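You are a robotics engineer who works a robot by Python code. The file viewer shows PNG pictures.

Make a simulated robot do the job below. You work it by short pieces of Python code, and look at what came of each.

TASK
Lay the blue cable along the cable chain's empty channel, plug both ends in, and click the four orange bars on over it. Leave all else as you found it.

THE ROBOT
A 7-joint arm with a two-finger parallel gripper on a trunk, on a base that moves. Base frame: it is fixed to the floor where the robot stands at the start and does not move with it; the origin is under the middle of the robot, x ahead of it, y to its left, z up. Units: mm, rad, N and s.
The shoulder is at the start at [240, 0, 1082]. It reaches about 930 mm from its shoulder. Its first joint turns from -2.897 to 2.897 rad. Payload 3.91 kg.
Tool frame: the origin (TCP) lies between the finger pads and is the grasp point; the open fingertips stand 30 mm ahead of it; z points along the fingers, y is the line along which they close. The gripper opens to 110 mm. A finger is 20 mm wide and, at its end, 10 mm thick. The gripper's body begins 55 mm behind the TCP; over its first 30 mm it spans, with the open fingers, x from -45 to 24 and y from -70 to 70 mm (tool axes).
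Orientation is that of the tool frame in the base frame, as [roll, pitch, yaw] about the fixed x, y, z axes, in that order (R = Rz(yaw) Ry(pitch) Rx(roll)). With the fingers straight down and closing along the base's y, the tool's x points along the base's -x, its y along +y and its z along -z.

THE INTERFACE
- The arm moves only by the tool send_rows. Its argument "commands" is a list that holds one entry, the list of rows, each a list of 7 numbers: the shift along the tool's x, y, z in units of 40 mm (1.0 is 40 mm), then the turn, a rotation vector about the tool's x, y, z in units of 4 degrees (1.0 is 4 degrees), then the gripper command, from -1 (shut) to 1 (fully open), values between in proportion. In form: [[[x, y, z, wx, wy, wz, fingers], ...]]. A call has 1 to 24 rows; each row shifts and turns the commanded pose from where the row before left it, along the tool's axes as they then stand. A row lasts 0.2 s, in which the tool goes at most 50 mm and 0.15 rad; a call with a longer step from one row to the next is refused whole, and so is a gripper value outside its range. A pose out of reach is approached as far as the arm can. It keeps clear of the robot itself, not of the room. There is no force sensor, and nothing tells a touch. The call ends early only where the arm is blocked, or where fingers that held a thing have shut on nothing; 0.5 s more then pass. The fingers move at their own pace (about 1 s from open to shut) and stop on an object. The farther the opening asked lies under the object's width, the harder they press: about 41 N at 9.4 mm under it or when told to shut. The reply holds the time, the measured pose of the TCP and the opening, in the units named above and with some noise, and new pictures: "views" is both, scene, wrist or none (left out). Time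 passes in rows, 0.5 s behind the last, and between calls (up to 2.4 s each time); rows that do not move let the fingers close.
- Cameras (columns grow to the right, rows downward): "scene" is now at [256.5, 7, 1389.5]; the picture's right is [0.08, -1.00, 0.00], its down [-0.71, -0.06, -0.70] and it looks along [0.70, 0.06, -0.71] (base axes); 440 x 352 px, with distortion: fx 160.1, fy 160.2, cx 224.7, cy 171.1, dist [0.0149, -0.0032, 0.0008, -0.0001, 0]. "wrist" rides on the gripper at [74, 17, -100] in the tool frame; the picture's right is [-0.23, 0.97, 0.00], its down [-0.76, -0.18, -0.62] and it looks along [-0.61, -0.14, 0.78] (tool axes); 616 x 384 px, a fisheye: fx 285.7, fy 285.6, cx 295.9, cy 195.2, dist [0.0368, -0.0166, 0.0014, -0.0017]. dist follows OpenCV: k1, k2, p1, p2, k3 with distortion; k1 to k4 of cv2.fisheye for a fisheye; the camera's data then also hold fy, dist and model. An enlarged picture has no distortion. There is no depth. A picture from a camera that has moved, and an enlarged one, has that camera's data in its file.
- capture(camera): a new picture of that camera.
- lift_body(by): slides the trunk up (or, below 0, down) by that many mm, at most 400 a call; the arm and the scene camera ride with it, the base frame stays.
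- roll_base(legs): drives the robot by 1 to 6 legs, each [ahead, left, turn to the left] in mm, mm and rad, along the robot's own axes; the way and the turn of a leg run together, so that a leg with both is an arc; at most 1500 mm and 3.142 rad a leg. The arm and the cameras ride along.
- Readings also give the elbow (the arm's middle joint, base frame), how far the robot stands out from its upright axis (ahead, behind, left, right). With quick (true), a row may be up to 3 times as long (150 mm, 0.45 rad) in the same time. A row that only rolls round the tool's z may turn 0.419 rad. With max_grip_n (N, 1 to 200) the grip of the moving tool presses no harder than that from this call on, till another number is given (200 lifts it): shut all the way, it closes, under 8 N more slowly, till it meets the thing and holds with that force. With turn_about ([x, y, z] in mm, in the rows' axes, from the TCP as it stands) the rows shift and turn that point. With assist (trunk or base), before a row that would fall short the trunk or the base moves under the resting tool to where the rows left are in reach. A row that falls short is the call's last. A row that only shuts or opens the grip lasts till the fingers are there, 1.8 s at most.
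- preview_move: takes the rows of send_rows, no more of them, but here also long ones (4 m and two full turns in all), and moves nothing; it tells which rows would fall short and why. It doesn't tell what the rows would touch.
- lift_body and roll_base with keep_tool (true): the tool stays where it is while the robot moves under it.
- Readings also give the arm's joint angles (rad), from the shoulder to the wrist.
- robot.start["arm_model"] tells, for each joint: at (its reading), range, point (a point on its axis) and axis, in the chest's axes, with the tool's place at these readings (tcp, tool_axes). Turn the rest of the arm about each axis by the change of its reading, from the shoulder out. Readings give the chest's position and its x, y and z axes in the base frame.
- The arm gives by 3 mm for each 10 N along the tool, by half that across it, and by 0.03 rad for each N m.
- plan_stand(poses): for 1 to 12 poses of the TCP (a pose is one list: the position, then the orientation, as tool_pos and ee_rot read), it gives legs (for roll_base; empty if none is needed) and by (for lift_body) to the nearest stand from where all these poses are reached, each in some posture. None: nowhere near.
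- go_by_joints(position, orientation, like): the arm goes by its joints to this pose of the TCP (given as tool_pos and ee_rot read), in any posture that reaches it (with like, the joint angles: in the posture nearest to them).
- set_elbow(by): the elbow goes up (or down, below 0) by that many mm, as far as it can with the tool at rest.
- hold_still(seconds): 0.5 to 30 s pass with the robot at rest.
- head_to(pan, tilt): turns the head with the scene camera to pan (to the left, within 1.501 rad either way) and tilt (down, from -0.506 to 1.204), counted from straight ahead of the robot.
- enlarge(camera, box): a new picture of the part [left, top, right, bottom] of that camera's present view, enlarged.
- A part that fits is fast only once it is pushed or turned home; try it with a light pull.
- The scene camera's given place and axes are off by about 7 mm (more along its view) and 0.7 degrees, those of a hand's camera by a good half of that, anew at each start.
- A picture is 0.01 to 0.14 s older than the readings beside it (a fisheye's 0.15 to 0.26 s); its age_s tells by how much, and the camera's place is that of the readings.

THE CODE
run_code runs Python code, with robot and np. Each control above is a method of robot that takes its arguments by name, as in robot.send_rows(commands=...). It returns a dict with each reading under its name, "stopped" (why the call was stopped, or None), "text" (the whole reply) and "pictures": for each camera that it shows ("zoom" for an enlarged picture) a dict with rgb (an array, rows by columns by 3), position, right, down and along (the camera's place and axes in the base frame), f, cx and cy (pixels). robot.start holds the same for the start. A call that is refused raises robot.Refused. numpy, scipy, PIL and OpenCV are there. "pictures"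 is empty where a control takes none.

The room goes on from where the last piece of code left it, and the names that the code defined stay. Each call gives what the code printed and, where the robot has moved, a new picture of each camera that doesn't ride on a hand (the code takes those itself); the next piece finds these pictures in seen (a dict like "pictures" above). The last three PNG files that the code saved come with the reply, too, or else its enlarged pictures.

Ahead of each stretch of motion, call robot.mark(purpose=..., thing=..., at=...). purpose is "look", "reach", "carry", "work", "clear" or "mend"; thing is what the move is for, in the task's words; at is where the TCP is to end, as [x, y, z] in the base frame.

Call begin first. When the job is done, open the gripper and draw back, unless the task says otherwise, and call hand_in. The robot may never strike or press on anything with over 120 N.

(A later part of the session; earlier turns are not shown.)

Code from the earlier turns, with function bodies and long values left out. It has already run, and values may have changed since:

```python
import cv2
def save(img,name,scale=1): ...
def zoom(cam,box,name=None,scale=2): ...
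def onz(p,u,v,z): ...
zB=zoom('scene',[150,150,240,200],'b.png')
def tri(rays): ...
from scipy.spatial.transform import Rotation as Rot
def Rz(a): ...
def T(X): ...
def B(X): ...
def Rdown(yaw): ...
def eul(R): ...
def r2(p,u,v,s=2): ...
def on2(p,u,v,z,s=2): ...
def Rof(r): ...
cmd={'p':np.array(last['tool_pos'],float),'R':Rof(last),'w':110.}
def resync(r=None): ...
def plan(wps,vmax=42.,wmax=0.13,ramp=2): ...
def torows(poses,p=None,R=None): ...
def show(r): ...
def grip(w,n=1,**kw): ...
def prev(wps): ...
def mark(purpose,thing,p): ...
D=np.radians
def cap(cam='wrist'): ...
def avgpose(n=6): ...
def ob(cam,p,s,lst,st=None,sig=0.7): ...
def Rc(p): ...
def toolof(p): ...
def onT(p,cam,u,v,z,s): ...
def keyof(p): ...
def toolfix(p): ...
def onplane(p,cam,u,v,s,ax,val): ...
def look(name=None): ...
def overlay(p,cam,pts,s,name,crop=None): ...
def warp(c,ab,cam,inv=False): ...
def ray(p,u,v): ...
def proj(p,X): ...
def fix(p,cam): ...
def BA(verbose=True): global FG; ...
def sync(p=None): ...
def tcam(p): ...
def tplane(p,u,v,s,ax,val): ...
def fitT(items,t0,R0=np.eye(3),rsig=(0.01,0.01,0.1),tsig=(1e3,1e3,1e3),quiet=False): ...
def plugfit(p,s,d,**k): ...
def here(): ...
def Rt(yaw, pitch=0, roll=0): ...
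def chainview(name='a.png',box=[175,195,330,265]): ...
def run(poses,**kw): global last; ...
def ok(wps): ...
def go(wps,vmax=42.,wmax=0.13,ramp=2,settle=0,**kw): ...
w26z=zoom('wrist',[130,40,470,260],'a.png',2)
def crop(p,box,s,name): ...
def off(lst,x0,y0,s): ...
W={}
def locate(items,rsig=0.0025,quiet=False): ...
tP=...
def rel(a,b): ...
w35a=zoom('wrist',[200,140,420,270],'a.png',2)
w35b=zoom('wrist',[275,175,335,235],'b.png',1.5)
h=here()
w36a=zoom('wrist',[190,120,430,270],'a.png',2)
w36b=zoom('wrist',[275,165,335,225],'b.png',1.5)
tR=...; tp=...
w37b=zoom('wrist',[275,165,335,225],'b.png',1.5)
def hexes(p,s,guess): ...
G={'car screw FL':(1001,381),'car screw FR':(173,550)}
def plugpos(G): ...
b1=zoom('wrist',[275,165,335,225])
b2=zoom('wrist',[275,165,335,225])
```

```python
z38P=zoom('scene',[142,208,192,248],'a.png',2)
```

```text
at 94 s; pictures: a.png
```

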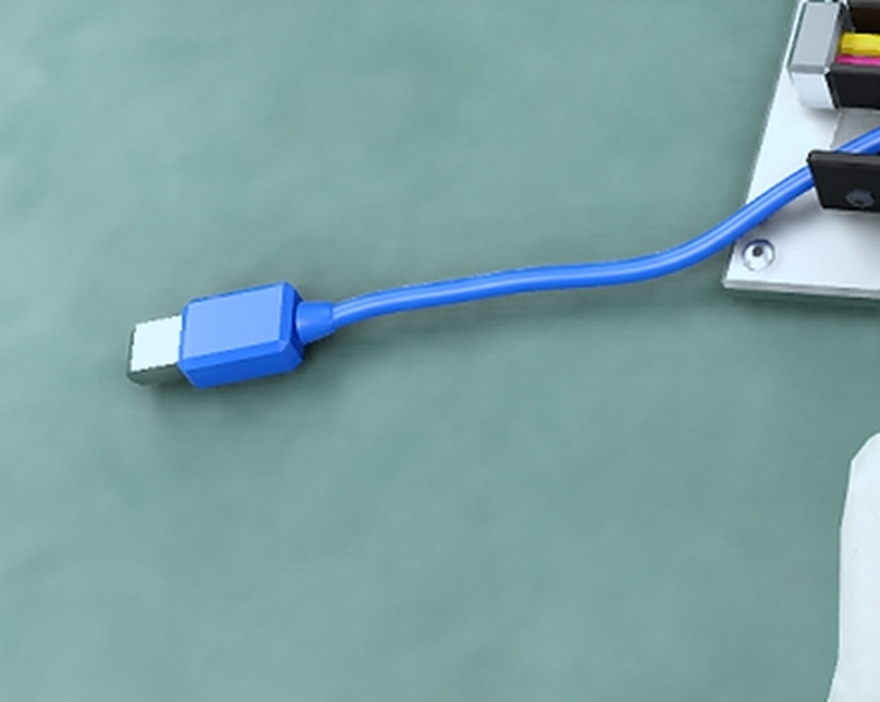

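```python
a=onT(z38P,'s',234,317,831.5,2);b=onT(z38P,'s',131,346,828.5,2);c=onT(z38P,'s',332,316,824.5,2)
print(a,b,c,onT(z38P,'s',757,251,828,2),W['sFL'])
yaw=float(np.degrees(np.arctan2(*(b-c)[[1,0]])));print(yaw)
h=here()
mark('clear','blue cable (right plug)',h+[-15,0,35])
run([(cmd['p']+B([1,0,0]),cmd['R'],36)]*3)
ax=np.array([np.cos(D(yaw)),np.sin(D(yaw)),0]);g=a-3.5*ax;g[2]=850
mark('reach','blue cable (left plug)',g)
wp=[(h+[-8,0,28],None,36),(h+[-60,80,55],Rt(12),40),(g+[15,-60,85],Rt(yaw-5),40),(g+[0,0,30],Rt(yaw),40)]
if ok(wp): go(wp,vmax=45,wmax=0.14,settle=4)
w38=look()
w38z=zoom('wrist',[200,60,400,210],'a.png',1.5)
z38=zoom('scene',[170,165,320,265],'b.png',3)
```

```text
[919.5 158.2 831.5] [912.  181.4 828.5] [924.6 138.  824.5] [947.   38.6 828. ] [946.7  38.9 827.7]
106.23393623702381
t 94.8 pos [1095.1 -402.3  888.8] err [-1.7 -0.7  1.4] angerr [-0.15, -0.23, 0.21] w 35.7 stopped None q [-0.375, 1.421, 1.62, 1.653, -1.415, -1.531, -1.295] elbow [ 962.2  -63.5 1113.6]
t 99.3 pos [920.5 155.  880.6] err [-0.1  0.2  0.6] angerr [-0.25, 0.02, 0.03] w 39.4 stopped None q [-1.836, 1.389, 1.672, 2.009, -1.367, -1.557, -2.046] elbow [ 562.1  189.6 1097.4]
cam-tool [922.6 155.1 879.8] read [920.5 155.  880.6] cmd [920.5 154.8 880. ]
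at 99 s; pictures: scene, a.png, b.png
```

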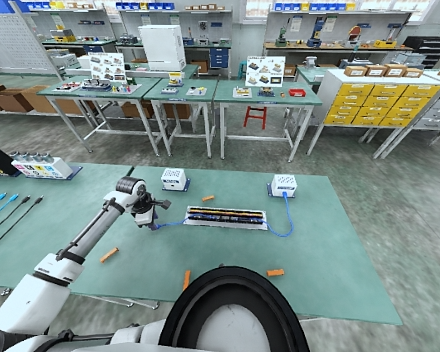

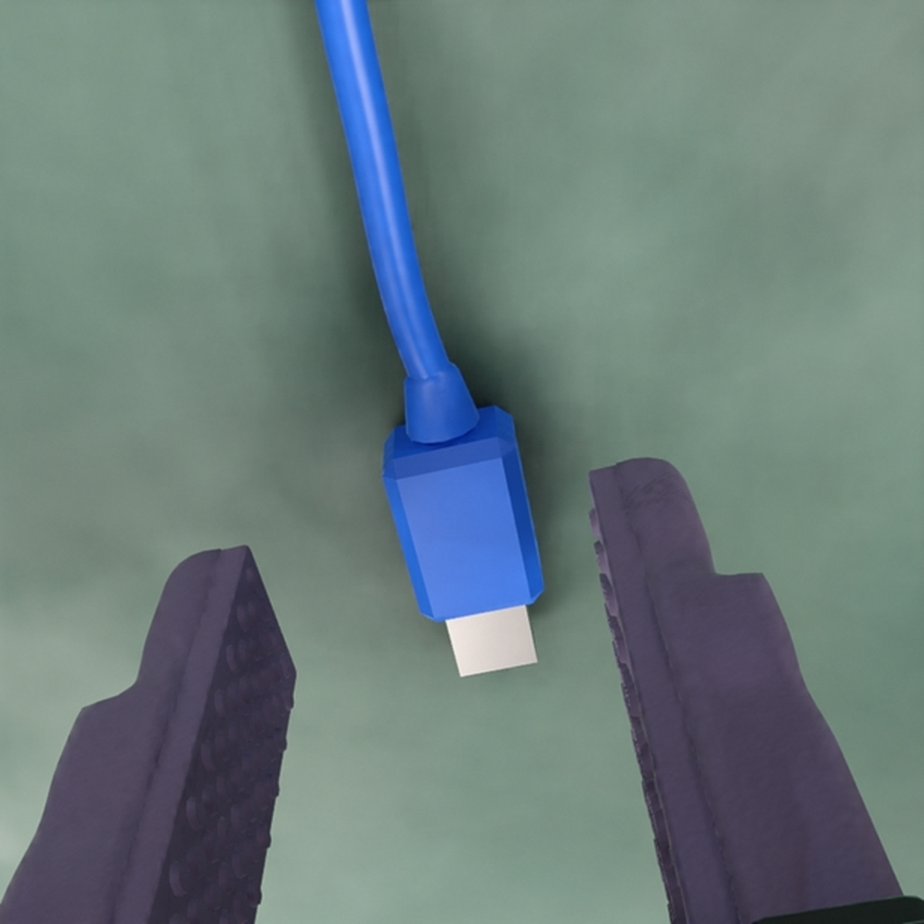

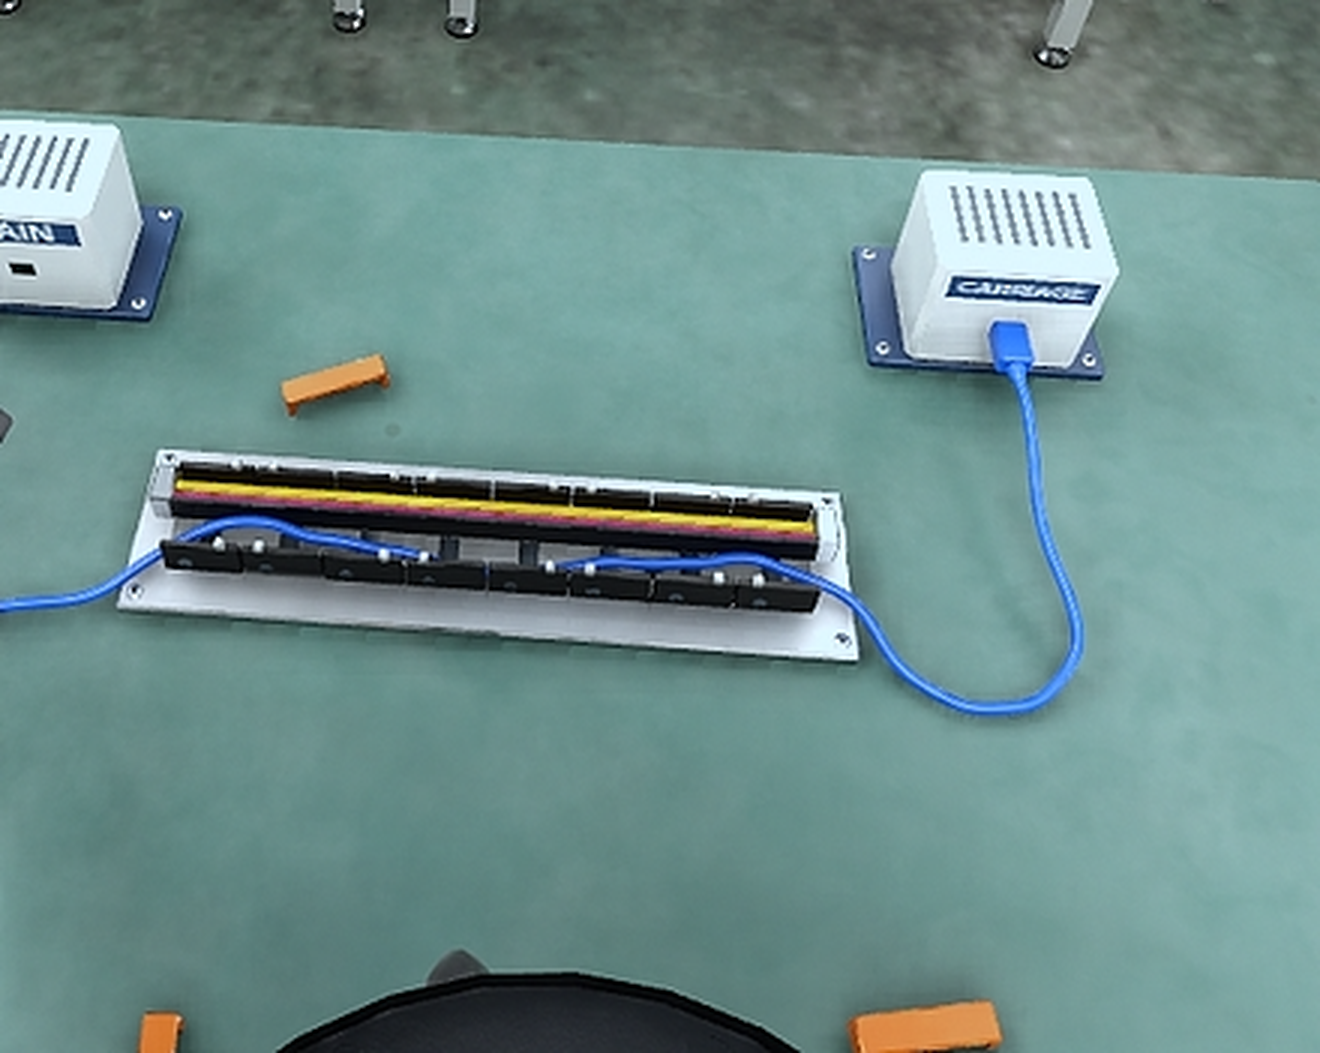

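```python
t,Rp=plugfit(w38z,1.5,dict(rl=(396,478),rr=(502,457),fr=(529,599),fl=(433,614),tl=(461,677),tr=(538,662),el=(394,458),er=(499,436),sl=(383,474),sr=(517,446),bl=(396,428),br=(495,405)))
tp,tR=toolof(w38); print('plug world',T(tp+tR@t))
dz=Rot.from_matrix(Rp).as_rotvec()[2]
Rn=cmd['R']@Rot.from_euler('z',dz).as_matrix()
t[2]=(t[2]+55.3)/2
g=T(cmd['p']+cmd['R']@t-Rn@np.array([-3.5,0,25.5]));print(g)
go([(g+[0,0,15],Rn,38),(g,Rn,38)],vmax=14,ramp=1,settle=1)
grip(0,3)
mark('work','blue cable',(950,224,853))
go([(g+[0,8,3],None,None),((950,224,853),Rt(92),None)],vmax=14,settle=3)
w39=look(); w39z=zoom('wrist',[220,100,380,230],'a.png',1.5)
z39=zoom('scene',[130,165,320,275],'b.png',3)
z39c=zoom('scene',[180,190,285,250],'c.png',3)
```

```text
fit t [-5.83, 3.17, 55.74] rot deg [-0.04, 0.48, 0.64] sd [0.4 0.1 0.7] [0.4 0.4 0.2] res [ 1.  -0.1 -0.4 -0.4  0.6 -1.2  0.6  0.9  0.2  0.2 -0.9  1.1  0.2 -0.3 -0.8 -0.   0.3  0.1 -0.9  0.5  0.2 -1.1 -0.   0.3]
plug world [917.9 159.7 824. ]
[916.8 156.2 850. ]
t 100.5 pos [917.  155.  850.7] err [ 0.3 -1.1  0.7] angerr [-0.08, 0.07, 0.27] w 39.4 stopped None q [-1.848, 1.349, 1.726, 1.997, -1.307, -1.524, -2.025] elbow [ 557.5  185.2 1082.2]
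t 101.6 pos [917.  155.  850.7] err [ 0.3 -1.1  0.7] angerr [-0.08, 0.07, 0.27] w 17.1 stopped None q [-1.848, 1.349, 1.726, 1.997, -1.309, -1.524, -2.026] elbow [ 557.5  185.2 1082.2]
t 103.9 pos [950.7 222.5 853.9] err [ 0.7 -1.5  0.9] angerr [0.06, 0.04, -0.01] w 17.1 stopped None q [-1.751, 1.375, 1.684, 1.738, -1.358, -1.492, -1.62] elbow [ 590.7  194.  1093.8]
cam-tool [951.7 222.2 853.2] read [950.7 222.5 853.9] cmd [950. 224. 853.]
at 104 s; pictures: scene, a.png, b.png, c.png
```

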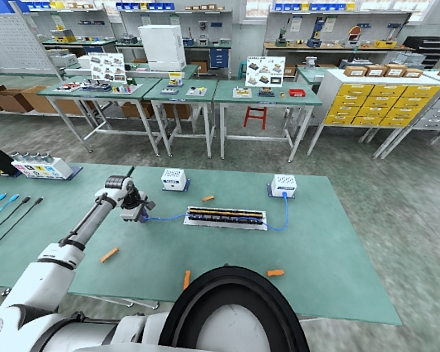

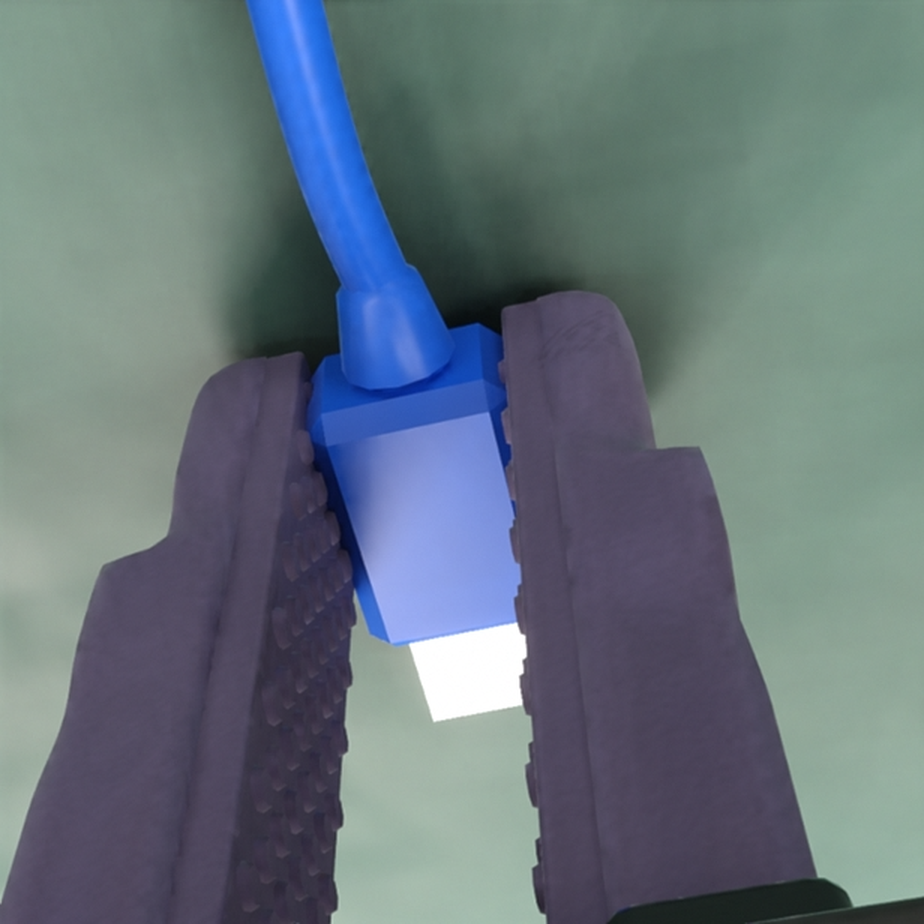

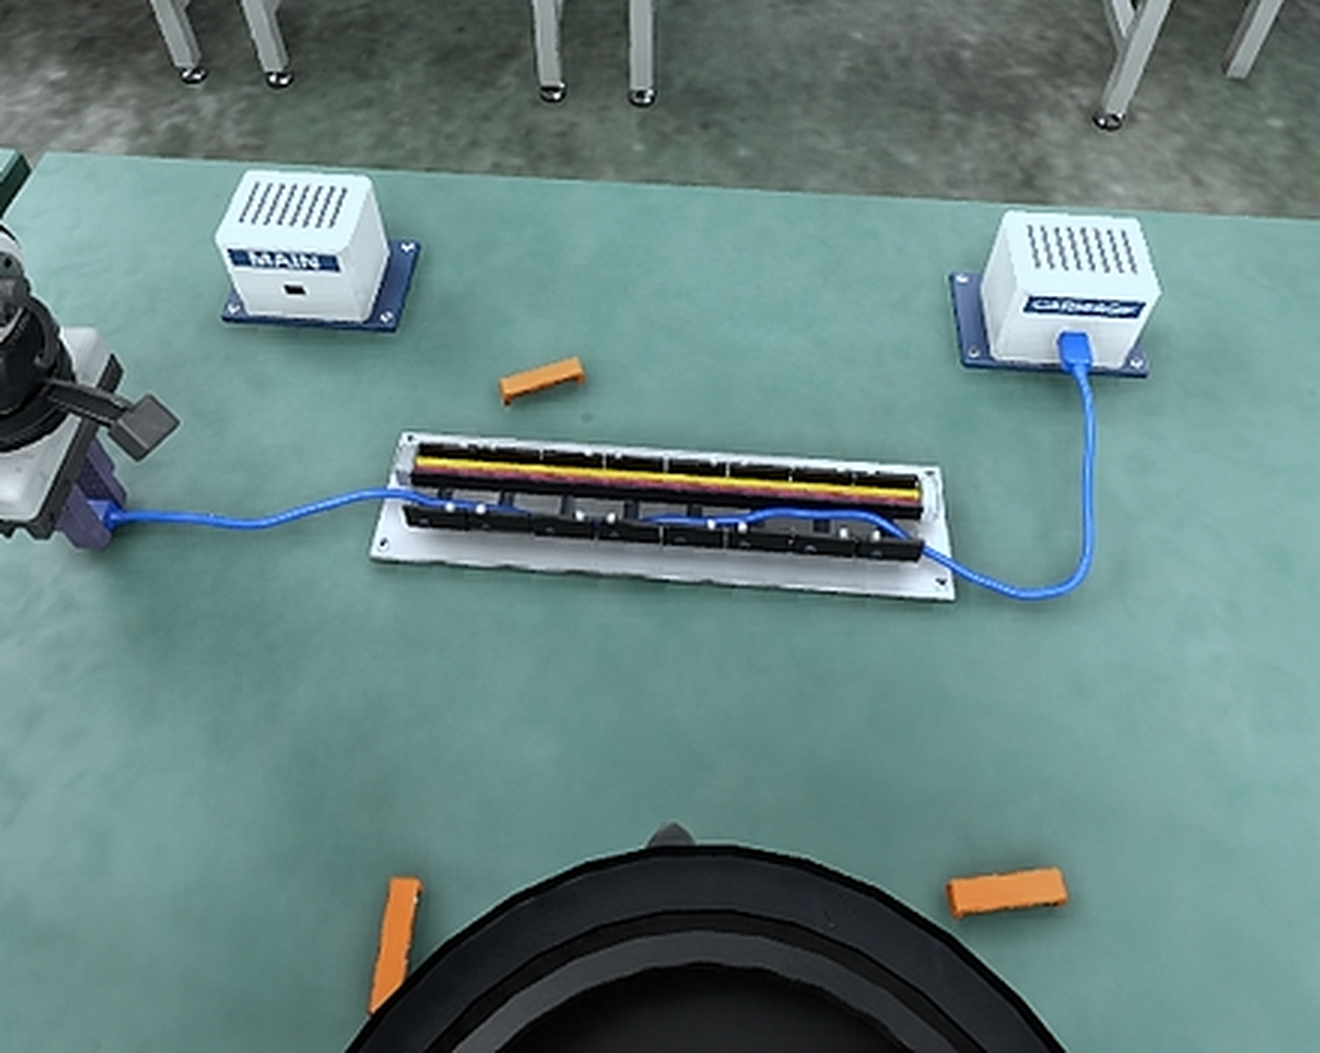

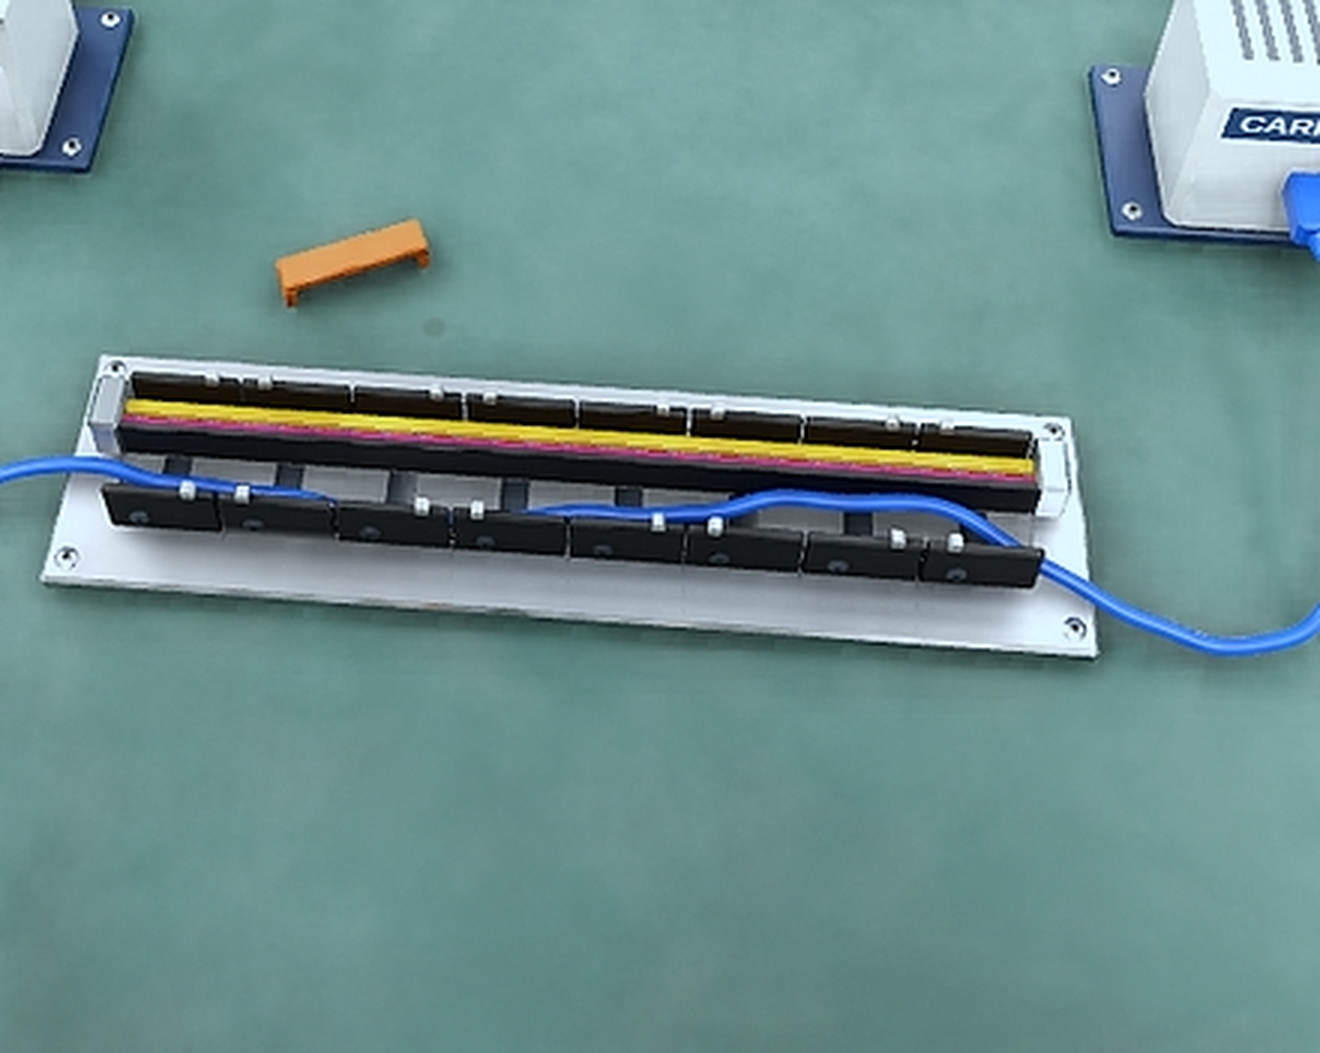

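```python
tP,RP=plugfit(w39z,1.5,dict(rl=(327,444),rr=(490,411),el=(322,413),er=(485,379),sl=(307,437),bl=(326,355),br=(479,323),tl=(434,722),fl=(391,643)),rsig=(.005,.02,.005))
sync(w39)
mark('carry','blue cable (left plug)',(1095.5,136.8,887.5))
wp=[((1012,202,855),Rt(56),None),((1056,156,866),Rt(17),None),((1068,138,886),Rt(1),None),((1077,136.8,887.5),Rt(0),None)]
if ok(wp): go(wp,vmax=22,wmax=0.12,settle=4)
w40=look(); w40a=zoom('wrist',[200,140,420,270],'a.png',2); w40b=zoom('wrist',[275,175,335,235],'b.png',1.5)
z40=zoom('scene',[150,160,300,260],'c.png',3)
```

```text
fit t [-4.22, -0.0, 24.61] rot deg [0.23, 0.9, 0.17] sd [0.3 0.1 0.5] [0.2 0.4 0.2] res [ 0.1  0.5 -0.4  0.5 -0.  -0.4 -0.8  0.1 -0.8 -0.1  0.9 -0.   0.7 -0.2  1.   0.7 -0.5 -1. ]
t 108.0 pos [1075.3  135.2  888.8] err [-1.7 -1.6  1.3] angerr [-0.15, 0.06, 0.03] w 17.1 stopped None q [-1.389, 1.48, 1.67, 1.604, -1.478, -1.475, -0.23] elbow [ 719.2  186.2 1131.8]
cam-tool [1074.7  135.4  888.1] read [1075.3  135.2  888.8] cmd [1077.   136.8  887.5]
at 108 s; pictures: scene, a.png, b.png, c.png
```

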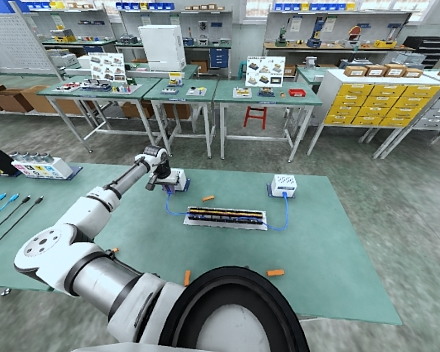

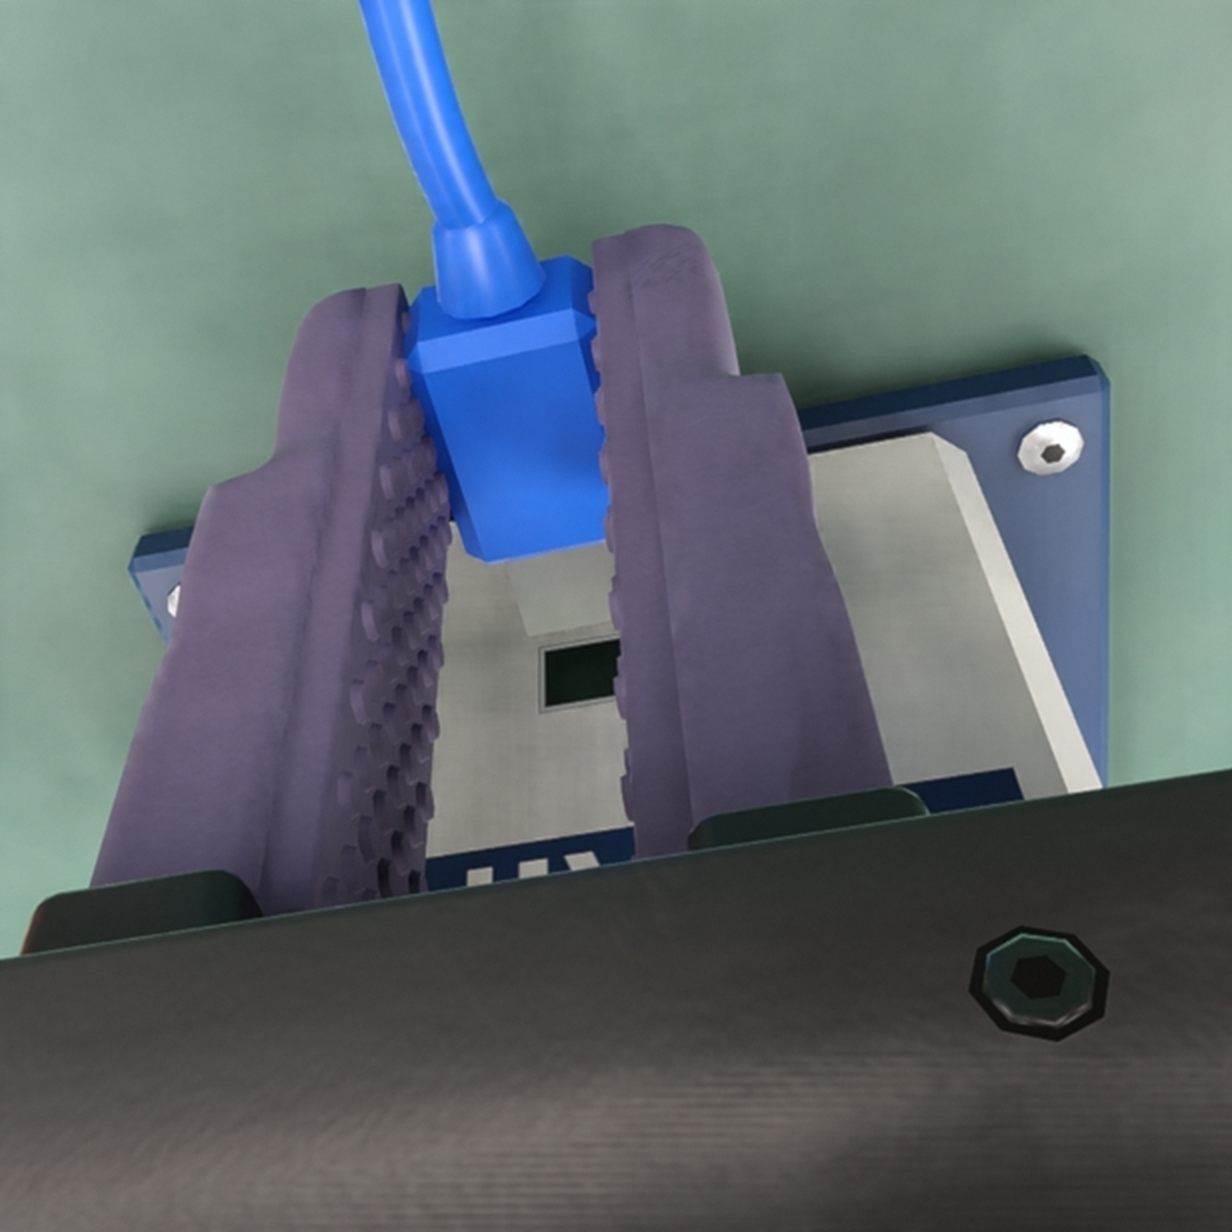

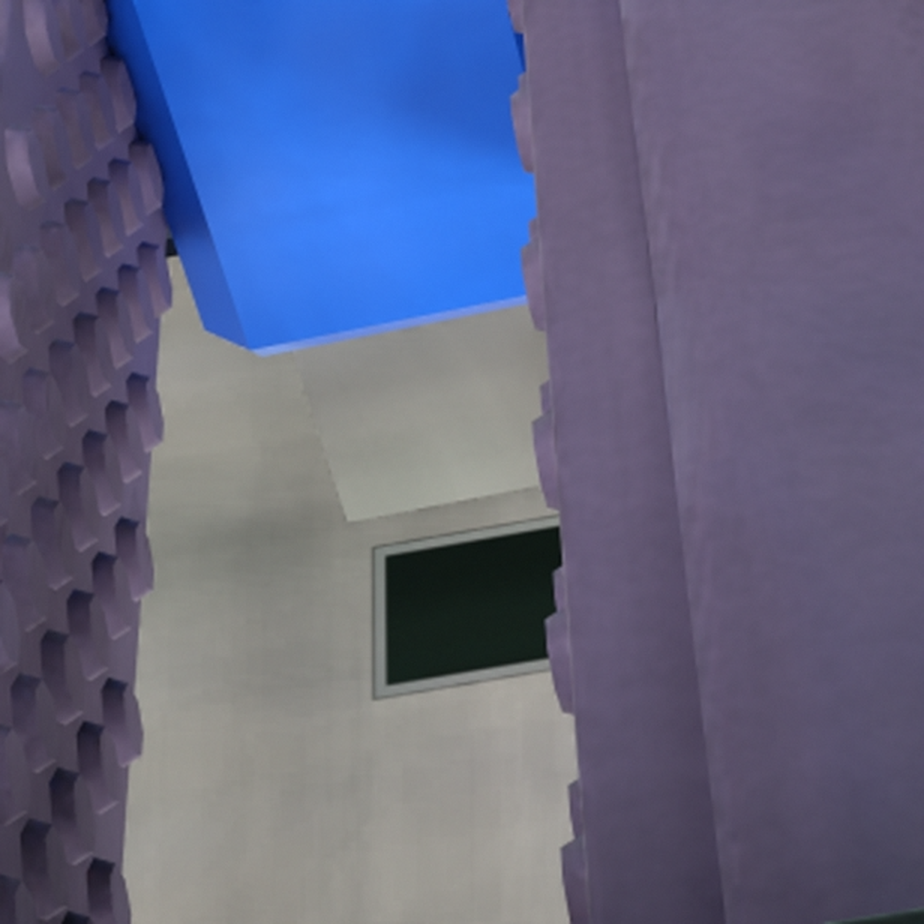

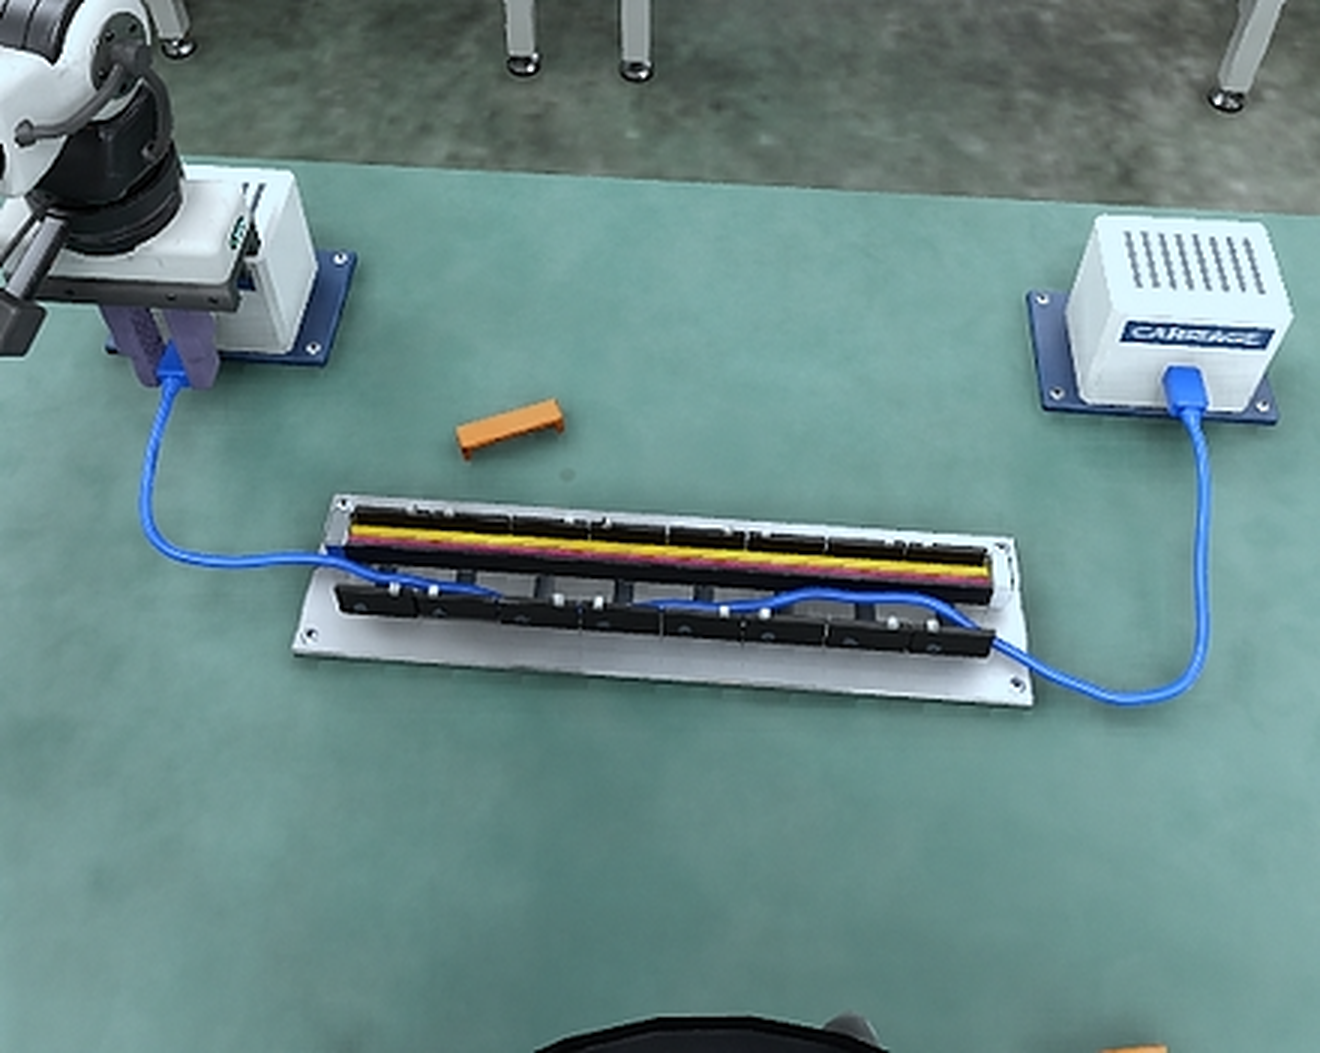

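```python
tp35,tR35=locate([(w35a,2,{'car screw FL':(1042,408),'car screw FR':(171,575),'car labBL':(999,716)}),(w35b,1.5,{'car sTR':(335,582)})],quiet=True)
def wplane(p,tp,tR,u,v,s,ax,val):
    o,d=r2(tcam(p),u,v,s);o,d=T(tp+tR@o),T(tR@d);return o+d*(val-o[ax])/d[ax]
plFR=wplane(w35a,tp35,tR35,108,537,2,2,824.6);print(plFR)
SH=np.array([0,538.3,0])
M=lambda X:tuple(np.array(X)+SH)
tp,tR=locate([(w40a,2,{M(W['car screw FL']):(1053,453),M(plFR):(134,573),M(W['car labBL']):(1013,768)}),(w40b,1.5,{M(W['car sTR']):(386,685),M([1112.8,-408.35,857.9]):(386,557)})])
tP,RP=plugfit(w40a,2,dict(rl=(420,373),rr=(579,340),el=(415,343),er=(574,309),sl=(406,365),bl=(423,289),br=(570,257),tl=(527,637)),rsig=(.005,.005,.005))
tP,RP=plugfit(w39z,1.5,dict(rl=(327,444),rr=(490,411),el=(322,413),er=(485,379),sl=(307,437),bl=(326,355),br=(479,323),tl=(434,722)),rsig=(.005,.005,.005))
PC=T(tp+tR@tP);print('plug centre',PC,'target',np.array([1099.9,-401.65,862.4])+SH,T(tp+tR@tplane(w40b,347,522,1.5,2,tP[2]-4)))
```

```text
[1115.4 -465.8  824.6]
tool at [1075.2, 136.02, 886.7] sd [0.3 0.1 0.3] rot vs cmd [-0.06, 0.1, -0.08] res [ 0.7 -0.   0.   0.7 -1.3  1.7  0.7  0.5 -0.4 -1.3]
fit t [-4.87, -0.28, 25.49] rot deg [0.04, 0.2, -0.01] sd [0.4 0.1 0.7] [0.3 0.3 0.2] res [ 1.6 -0.5 -0.9  0.3  1.6 -0.7 -1.1  0.3 -1.5 -0.1  0.5 -0.5 -0.5  0.1  0.3  1.3]
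fit t [-4.61, -0.12, 25.21] rot deg [0.21, 0.36, 0.19] sd [0.3 0.1 0.5] [0.2 0.2 0.2] res [ 0.3 -0.1 -0.9  0.1  0.2 -0.8 -1.3 -0.2 -0.6 -0.5  1.3  0.4  0.5  0.4  0.8  1. ]
plug centre [1079.8  135.9  861.5] target [1099.9  136.6  862.4] [1103.9  130.1  865.4]
at 108 s; pictures: none, as the robot has not moved
```

```python
cmd['p']=tp; h=here()
mark('work','blue cable (left plug into MAIN)',h+[20.1,0.8,0.9])
go([(h+[5,0.8,0.9],None,None),(h+[22,0.8,0.9],None,None)],vmax=3.5,ramp=1,settle=3)
G={M(W['car screw FL']):(1004,397),M(W['car screw FR']):(180,564)}
def plugpos(G):
    z=zoom('wrist',[190,120,430,270]);d=hexes(z,2,G);tp,tR=locate([(z,2,d)],quiet=True)
    print([np.round(v,1).tolist() for k,v in d.items()],'plug',np.round(T(tp+tR@tP),2).tolist());return z,T(tp+tR@tP)
z,pc=plugpos(G); b0=zoom('wrist',[275,165,335,225]); save(z['rgb'],'b.png',2)
if pc[0]>1096:
    go([(here()+[3.6,0,0],None,None)],vmax=2.5,ramp=1,settle=3); plugpos(G); b1=zoom('wrist',[275,165,335,225])
    go([(here()+[-6.6,0,0],None,None)],vmax=3.5,ramp=1,settle=3); z,pc=plugpos(G); b2=zoom('wrist',[275,165,335,225])
    save(np.hstack([b0['rgb'],b1['rgb'],b2['rgb']]),'a.png'); save(z['rgb'],'b.png',2)
```

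```text
t 110.3 pos [1092.6  137.4  889.5] err [-4.6  0.6  1.9] angerr [-0.26, 0.74, -0.02] w 17.1 stopped None q [-1.33, 1.475, 1.658, 1.524, -1.485, -1.491, -0.206] elbow [ 740.2  178.3 1130.2]
[[1000.8, 404.4], [181.7, 565.0]] plug [1098.44, 136.91, 862.85]
t 111.6 pos [1096.3  136.9  889.5] err [-4.5  0.1  1.9] angerr [-0.32, 0.97, -0.08] w 17.1 stopped None q [-1.319, 1.473, 1.656, 1.508, -1.489, -1.496, -0.201] elbow [ 741.4  175.6 1127.3]
[[1000.4, 393.5], [177.1, 555.9]] plug [1100.31, 137.11, 862.94]
t 113.0 pos [1095.9  136.9  889.1] err [1.7 0.1 1.5] angerr [-0.26, 0.06, -0.02] w 16.7 stopped None q [-1.335, 1.471, 1.655, 1.531, -1.477, -1.484, -0.209] elbow [ 738.4  176.4 1130.6]
[[999.3, 390.1], [174.6, 552.9]] plug [1100.21, 137.02, 862.59]
at 113 s; pictures: scene, a.png, b.png
```

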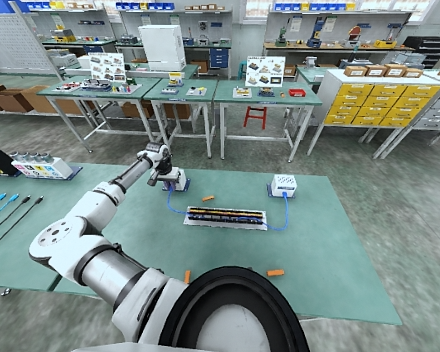

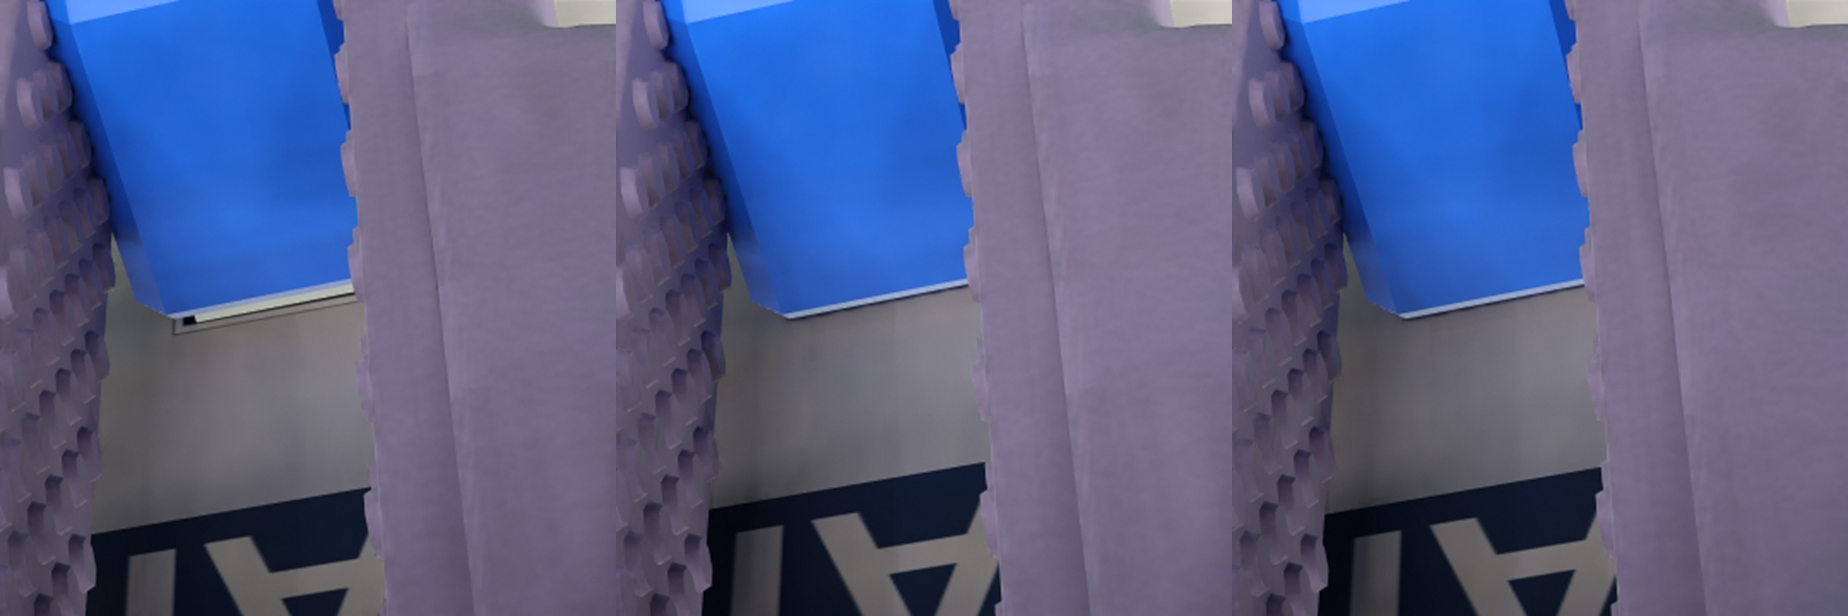

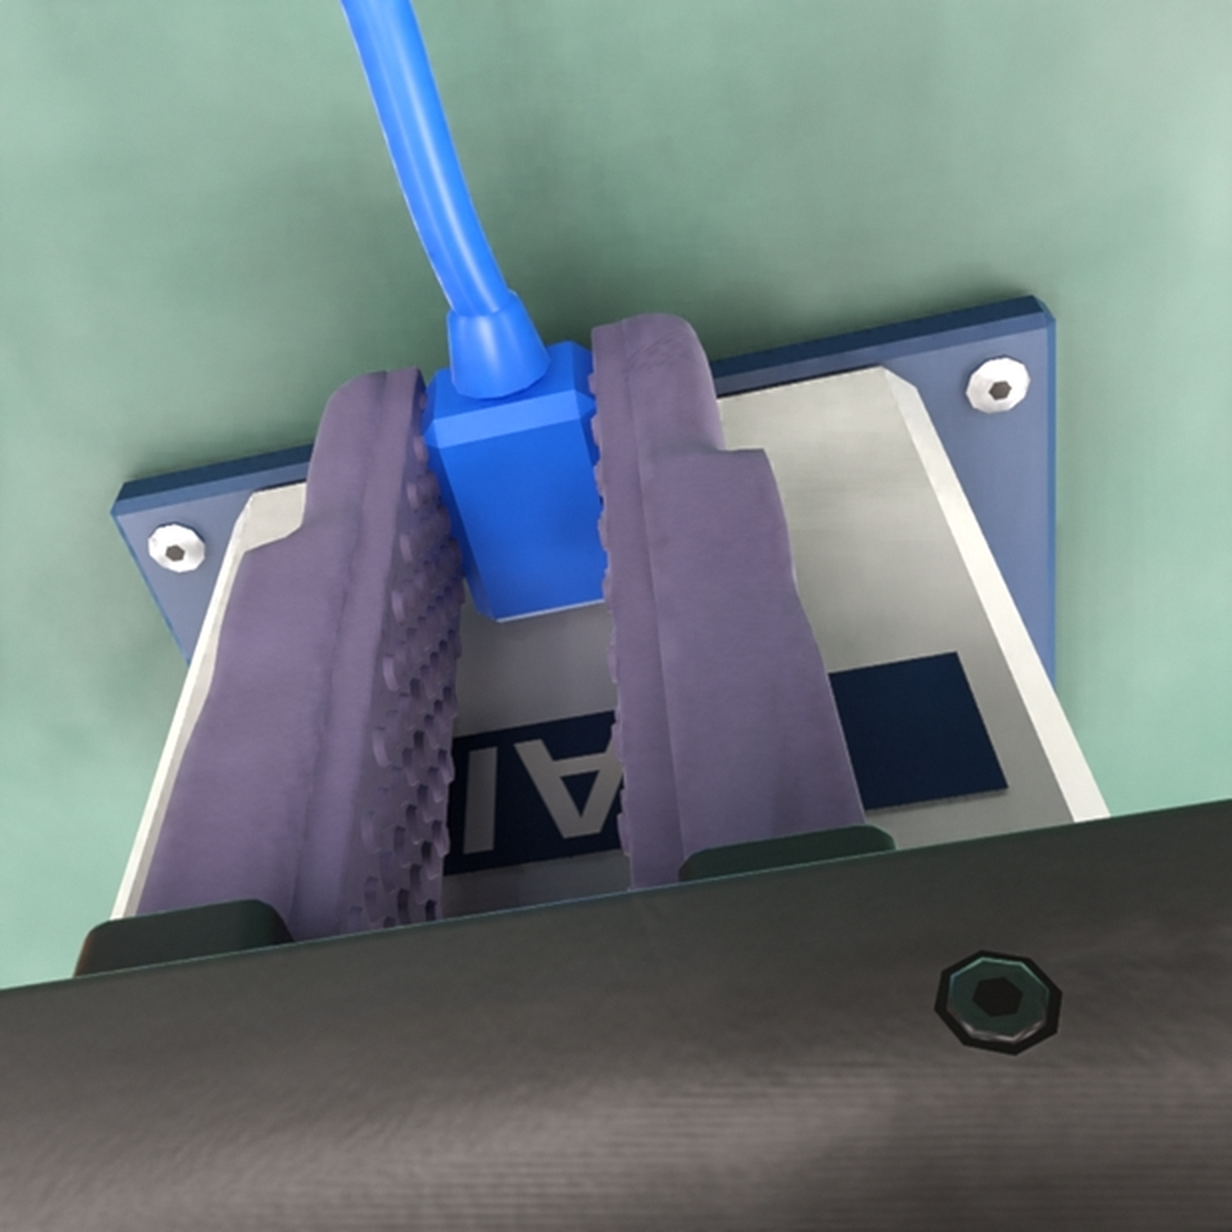

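```python
z41a=zoom('scene',[194,186,224,210]); z41b=zoom('scene',[261,260,291,284])
save(np.hstack([z41a['rgb'],z41b['rgb']]),'a.png',2)
crop(w26z,[385,380,525,480],8,'b.png')
crop(zB,[20,130,100,195],12,'c.png')
```

```text
at 113 s; pictures: a.png, b.png, c.png
```

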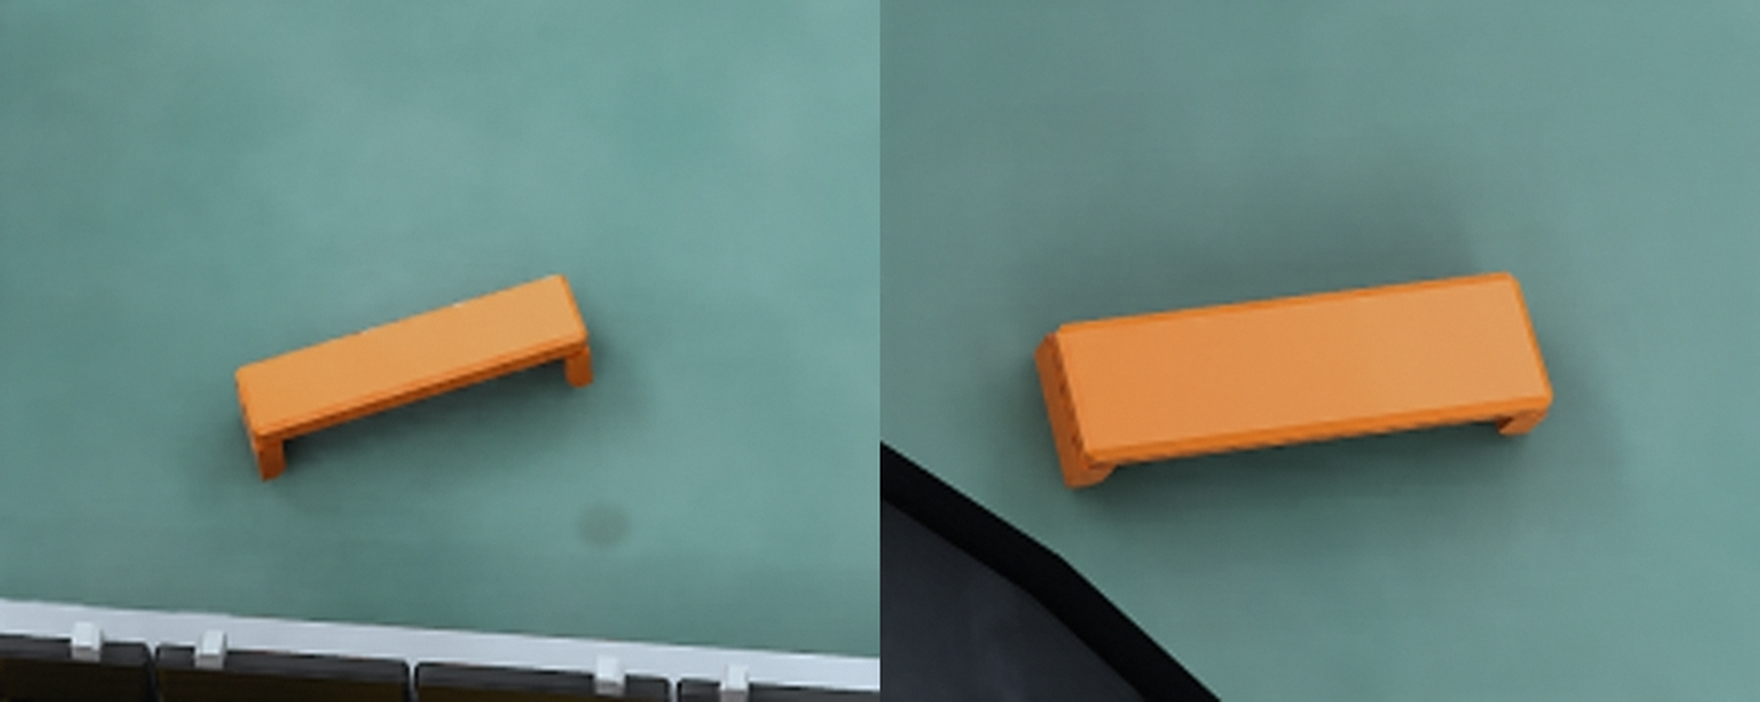

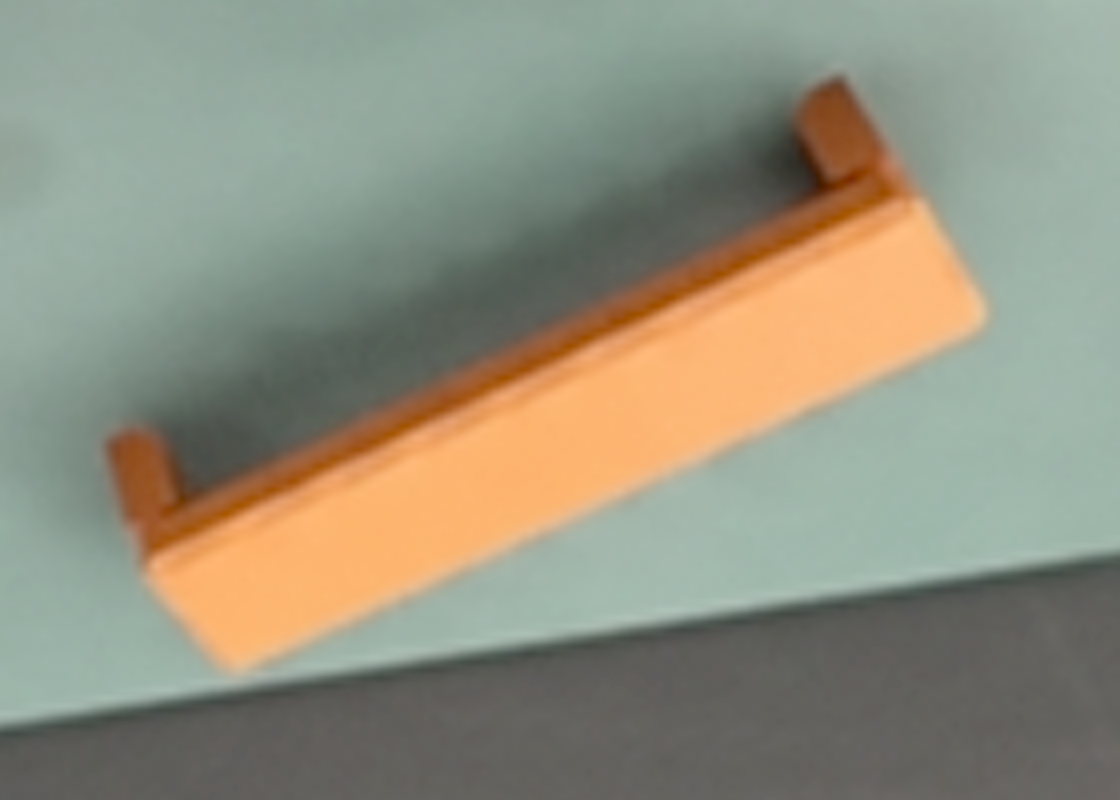

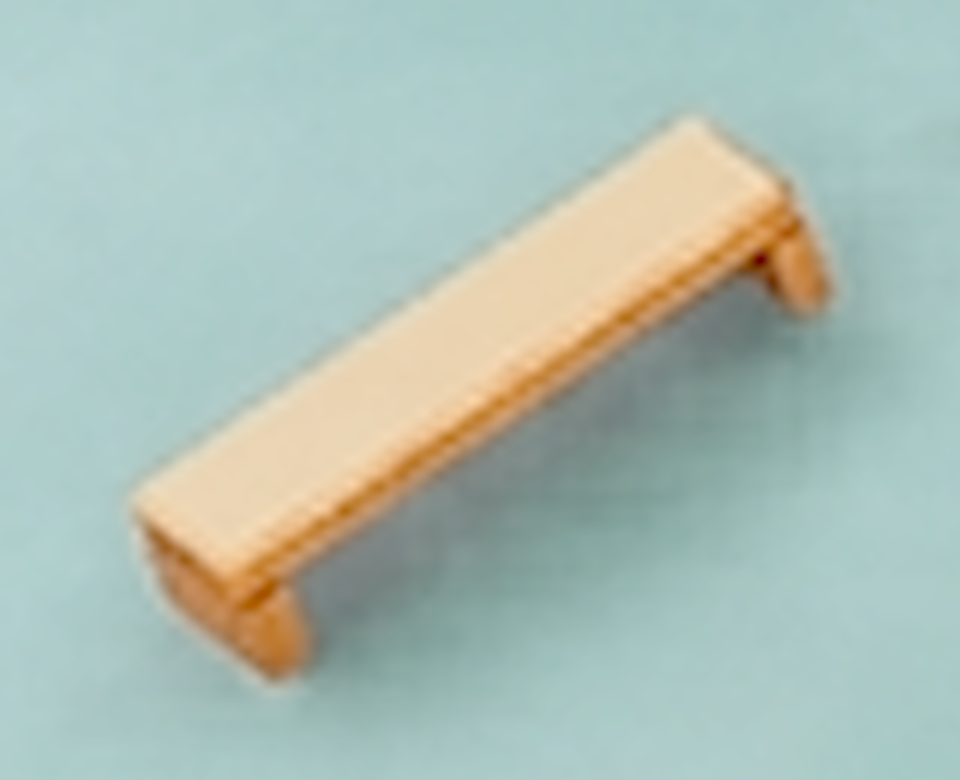

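```python
def barpose(p,cam,s,cs,z=831.5):
    c=np.array([onT(p,cam,u,v,z,s) for u,v in cs]) # order: end A (2 corners), end B (2 corners)
    d=(c[0]+c[1]-c[2]-c[3])/2
    print('centre',c.mean(0),'len',round(np.linalg.norm(d),1),'wid',round((np.linalg.norm(c[0]-c[1])+np.linalg.norm(c[2]-c[3]))/2,1),'axis',round(np.degrees(np.arctan2(d[1],d[0])),1))
    return c.mean(0),np.degrees(np.arctan2(d[1],d[0]))
B3=barpose(z41a,'s',2,[(238,369),(258,432),(583,336),(560,274)])
barpose(w26z,'w',8,[(u+3080,v+3040) for u,v in [(912,205),(988,320),(236,675),(152,572)]])
B4=barpose(z41b,'s',2,[(u-880,v) for u,v in [(1061,331),(1096,449),(1545,396),(1508,279)]])
B1=barpose(zB,'s',12,[(u+240,v+1560) for u,v in [(133,505),(230,578),(785,188),(693,115)]])
B2=barpose(zB,'s',2,[(720,365),(747,365),(753,457),(725,457)])
print('leg foot',onT(z41a,'s',263,480,817.5,2),onT(z41a,'s',592,384,817.5,2))
h=here()
mark('clear','blue cable (left plug)',h+[-10,0,35])
run([(cmd['p']+B([1,0,0]),cmd['R'],36)]*3)
sync()
g=np.array([B3[0][0],B3[0][1],850.]);yaw=B3[1]-90
mark('reach','orange bar',g)
wp=[(h+[-8,0,26],None,36),(h+[-25,-70,36],Rt(yaw/2),74),(g+[0,10,52],Rt(yaw),74),(g+[0,0,28],Rt(yaw),74)]
if ok(wp): go(wp,vmax=35,settle=4)
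w42=look()
w42z=zoom('wrist',[190,70,400,220],'a.png',2)
```

```text
centre [1075.2  -42.   831.5] len 55.3 wid 13.1 axis 114.2
centre [1075.7  -41.2  831.5] len 55.8 wid 13.0 axis 114.8
centre [ 785.9 -319.9  831.5] len 54.6 wid 12.2 axis 99.8
centre [800.3 288.6 831.5] len 56.3 wid 13.1 axis 142.9
centre [739.3 -17.8 831.5] len 57.0 wid 12.9 axis 2.2
leg foot [1057.9  -19.   817.5] [1080.7  -70.8  817.5]
t 114.2 pos [1095.8  136.1  887.5] err [ 0.6 -0.7 -0.1] angerr [-0.21, -0.0, 0.09] w 35.4 stopped None q [-1.333, 1.47, 1.655, 1.527, -1.475, -1.482, -0.209] elbow [ 737.7  181.6 1126.6]
t 116.9 pos [1075.2  -43.   879.2] err [ 0.  -1.   1.2] angerr [-0.23, 0.15, -0.13] w 73.8 stopped None q [-1.215, 1.449, 1.693, 1.885, -1.421, -1.491, -1.11] elbow [ 778.5  162.  1120.7]
cam-tool [1076.7  -43.1  879.6] read [1075.2  -43.   879.2] cmd [1075.2  -42.   878. ]
at 117 s; pictures: scene, a.png
```

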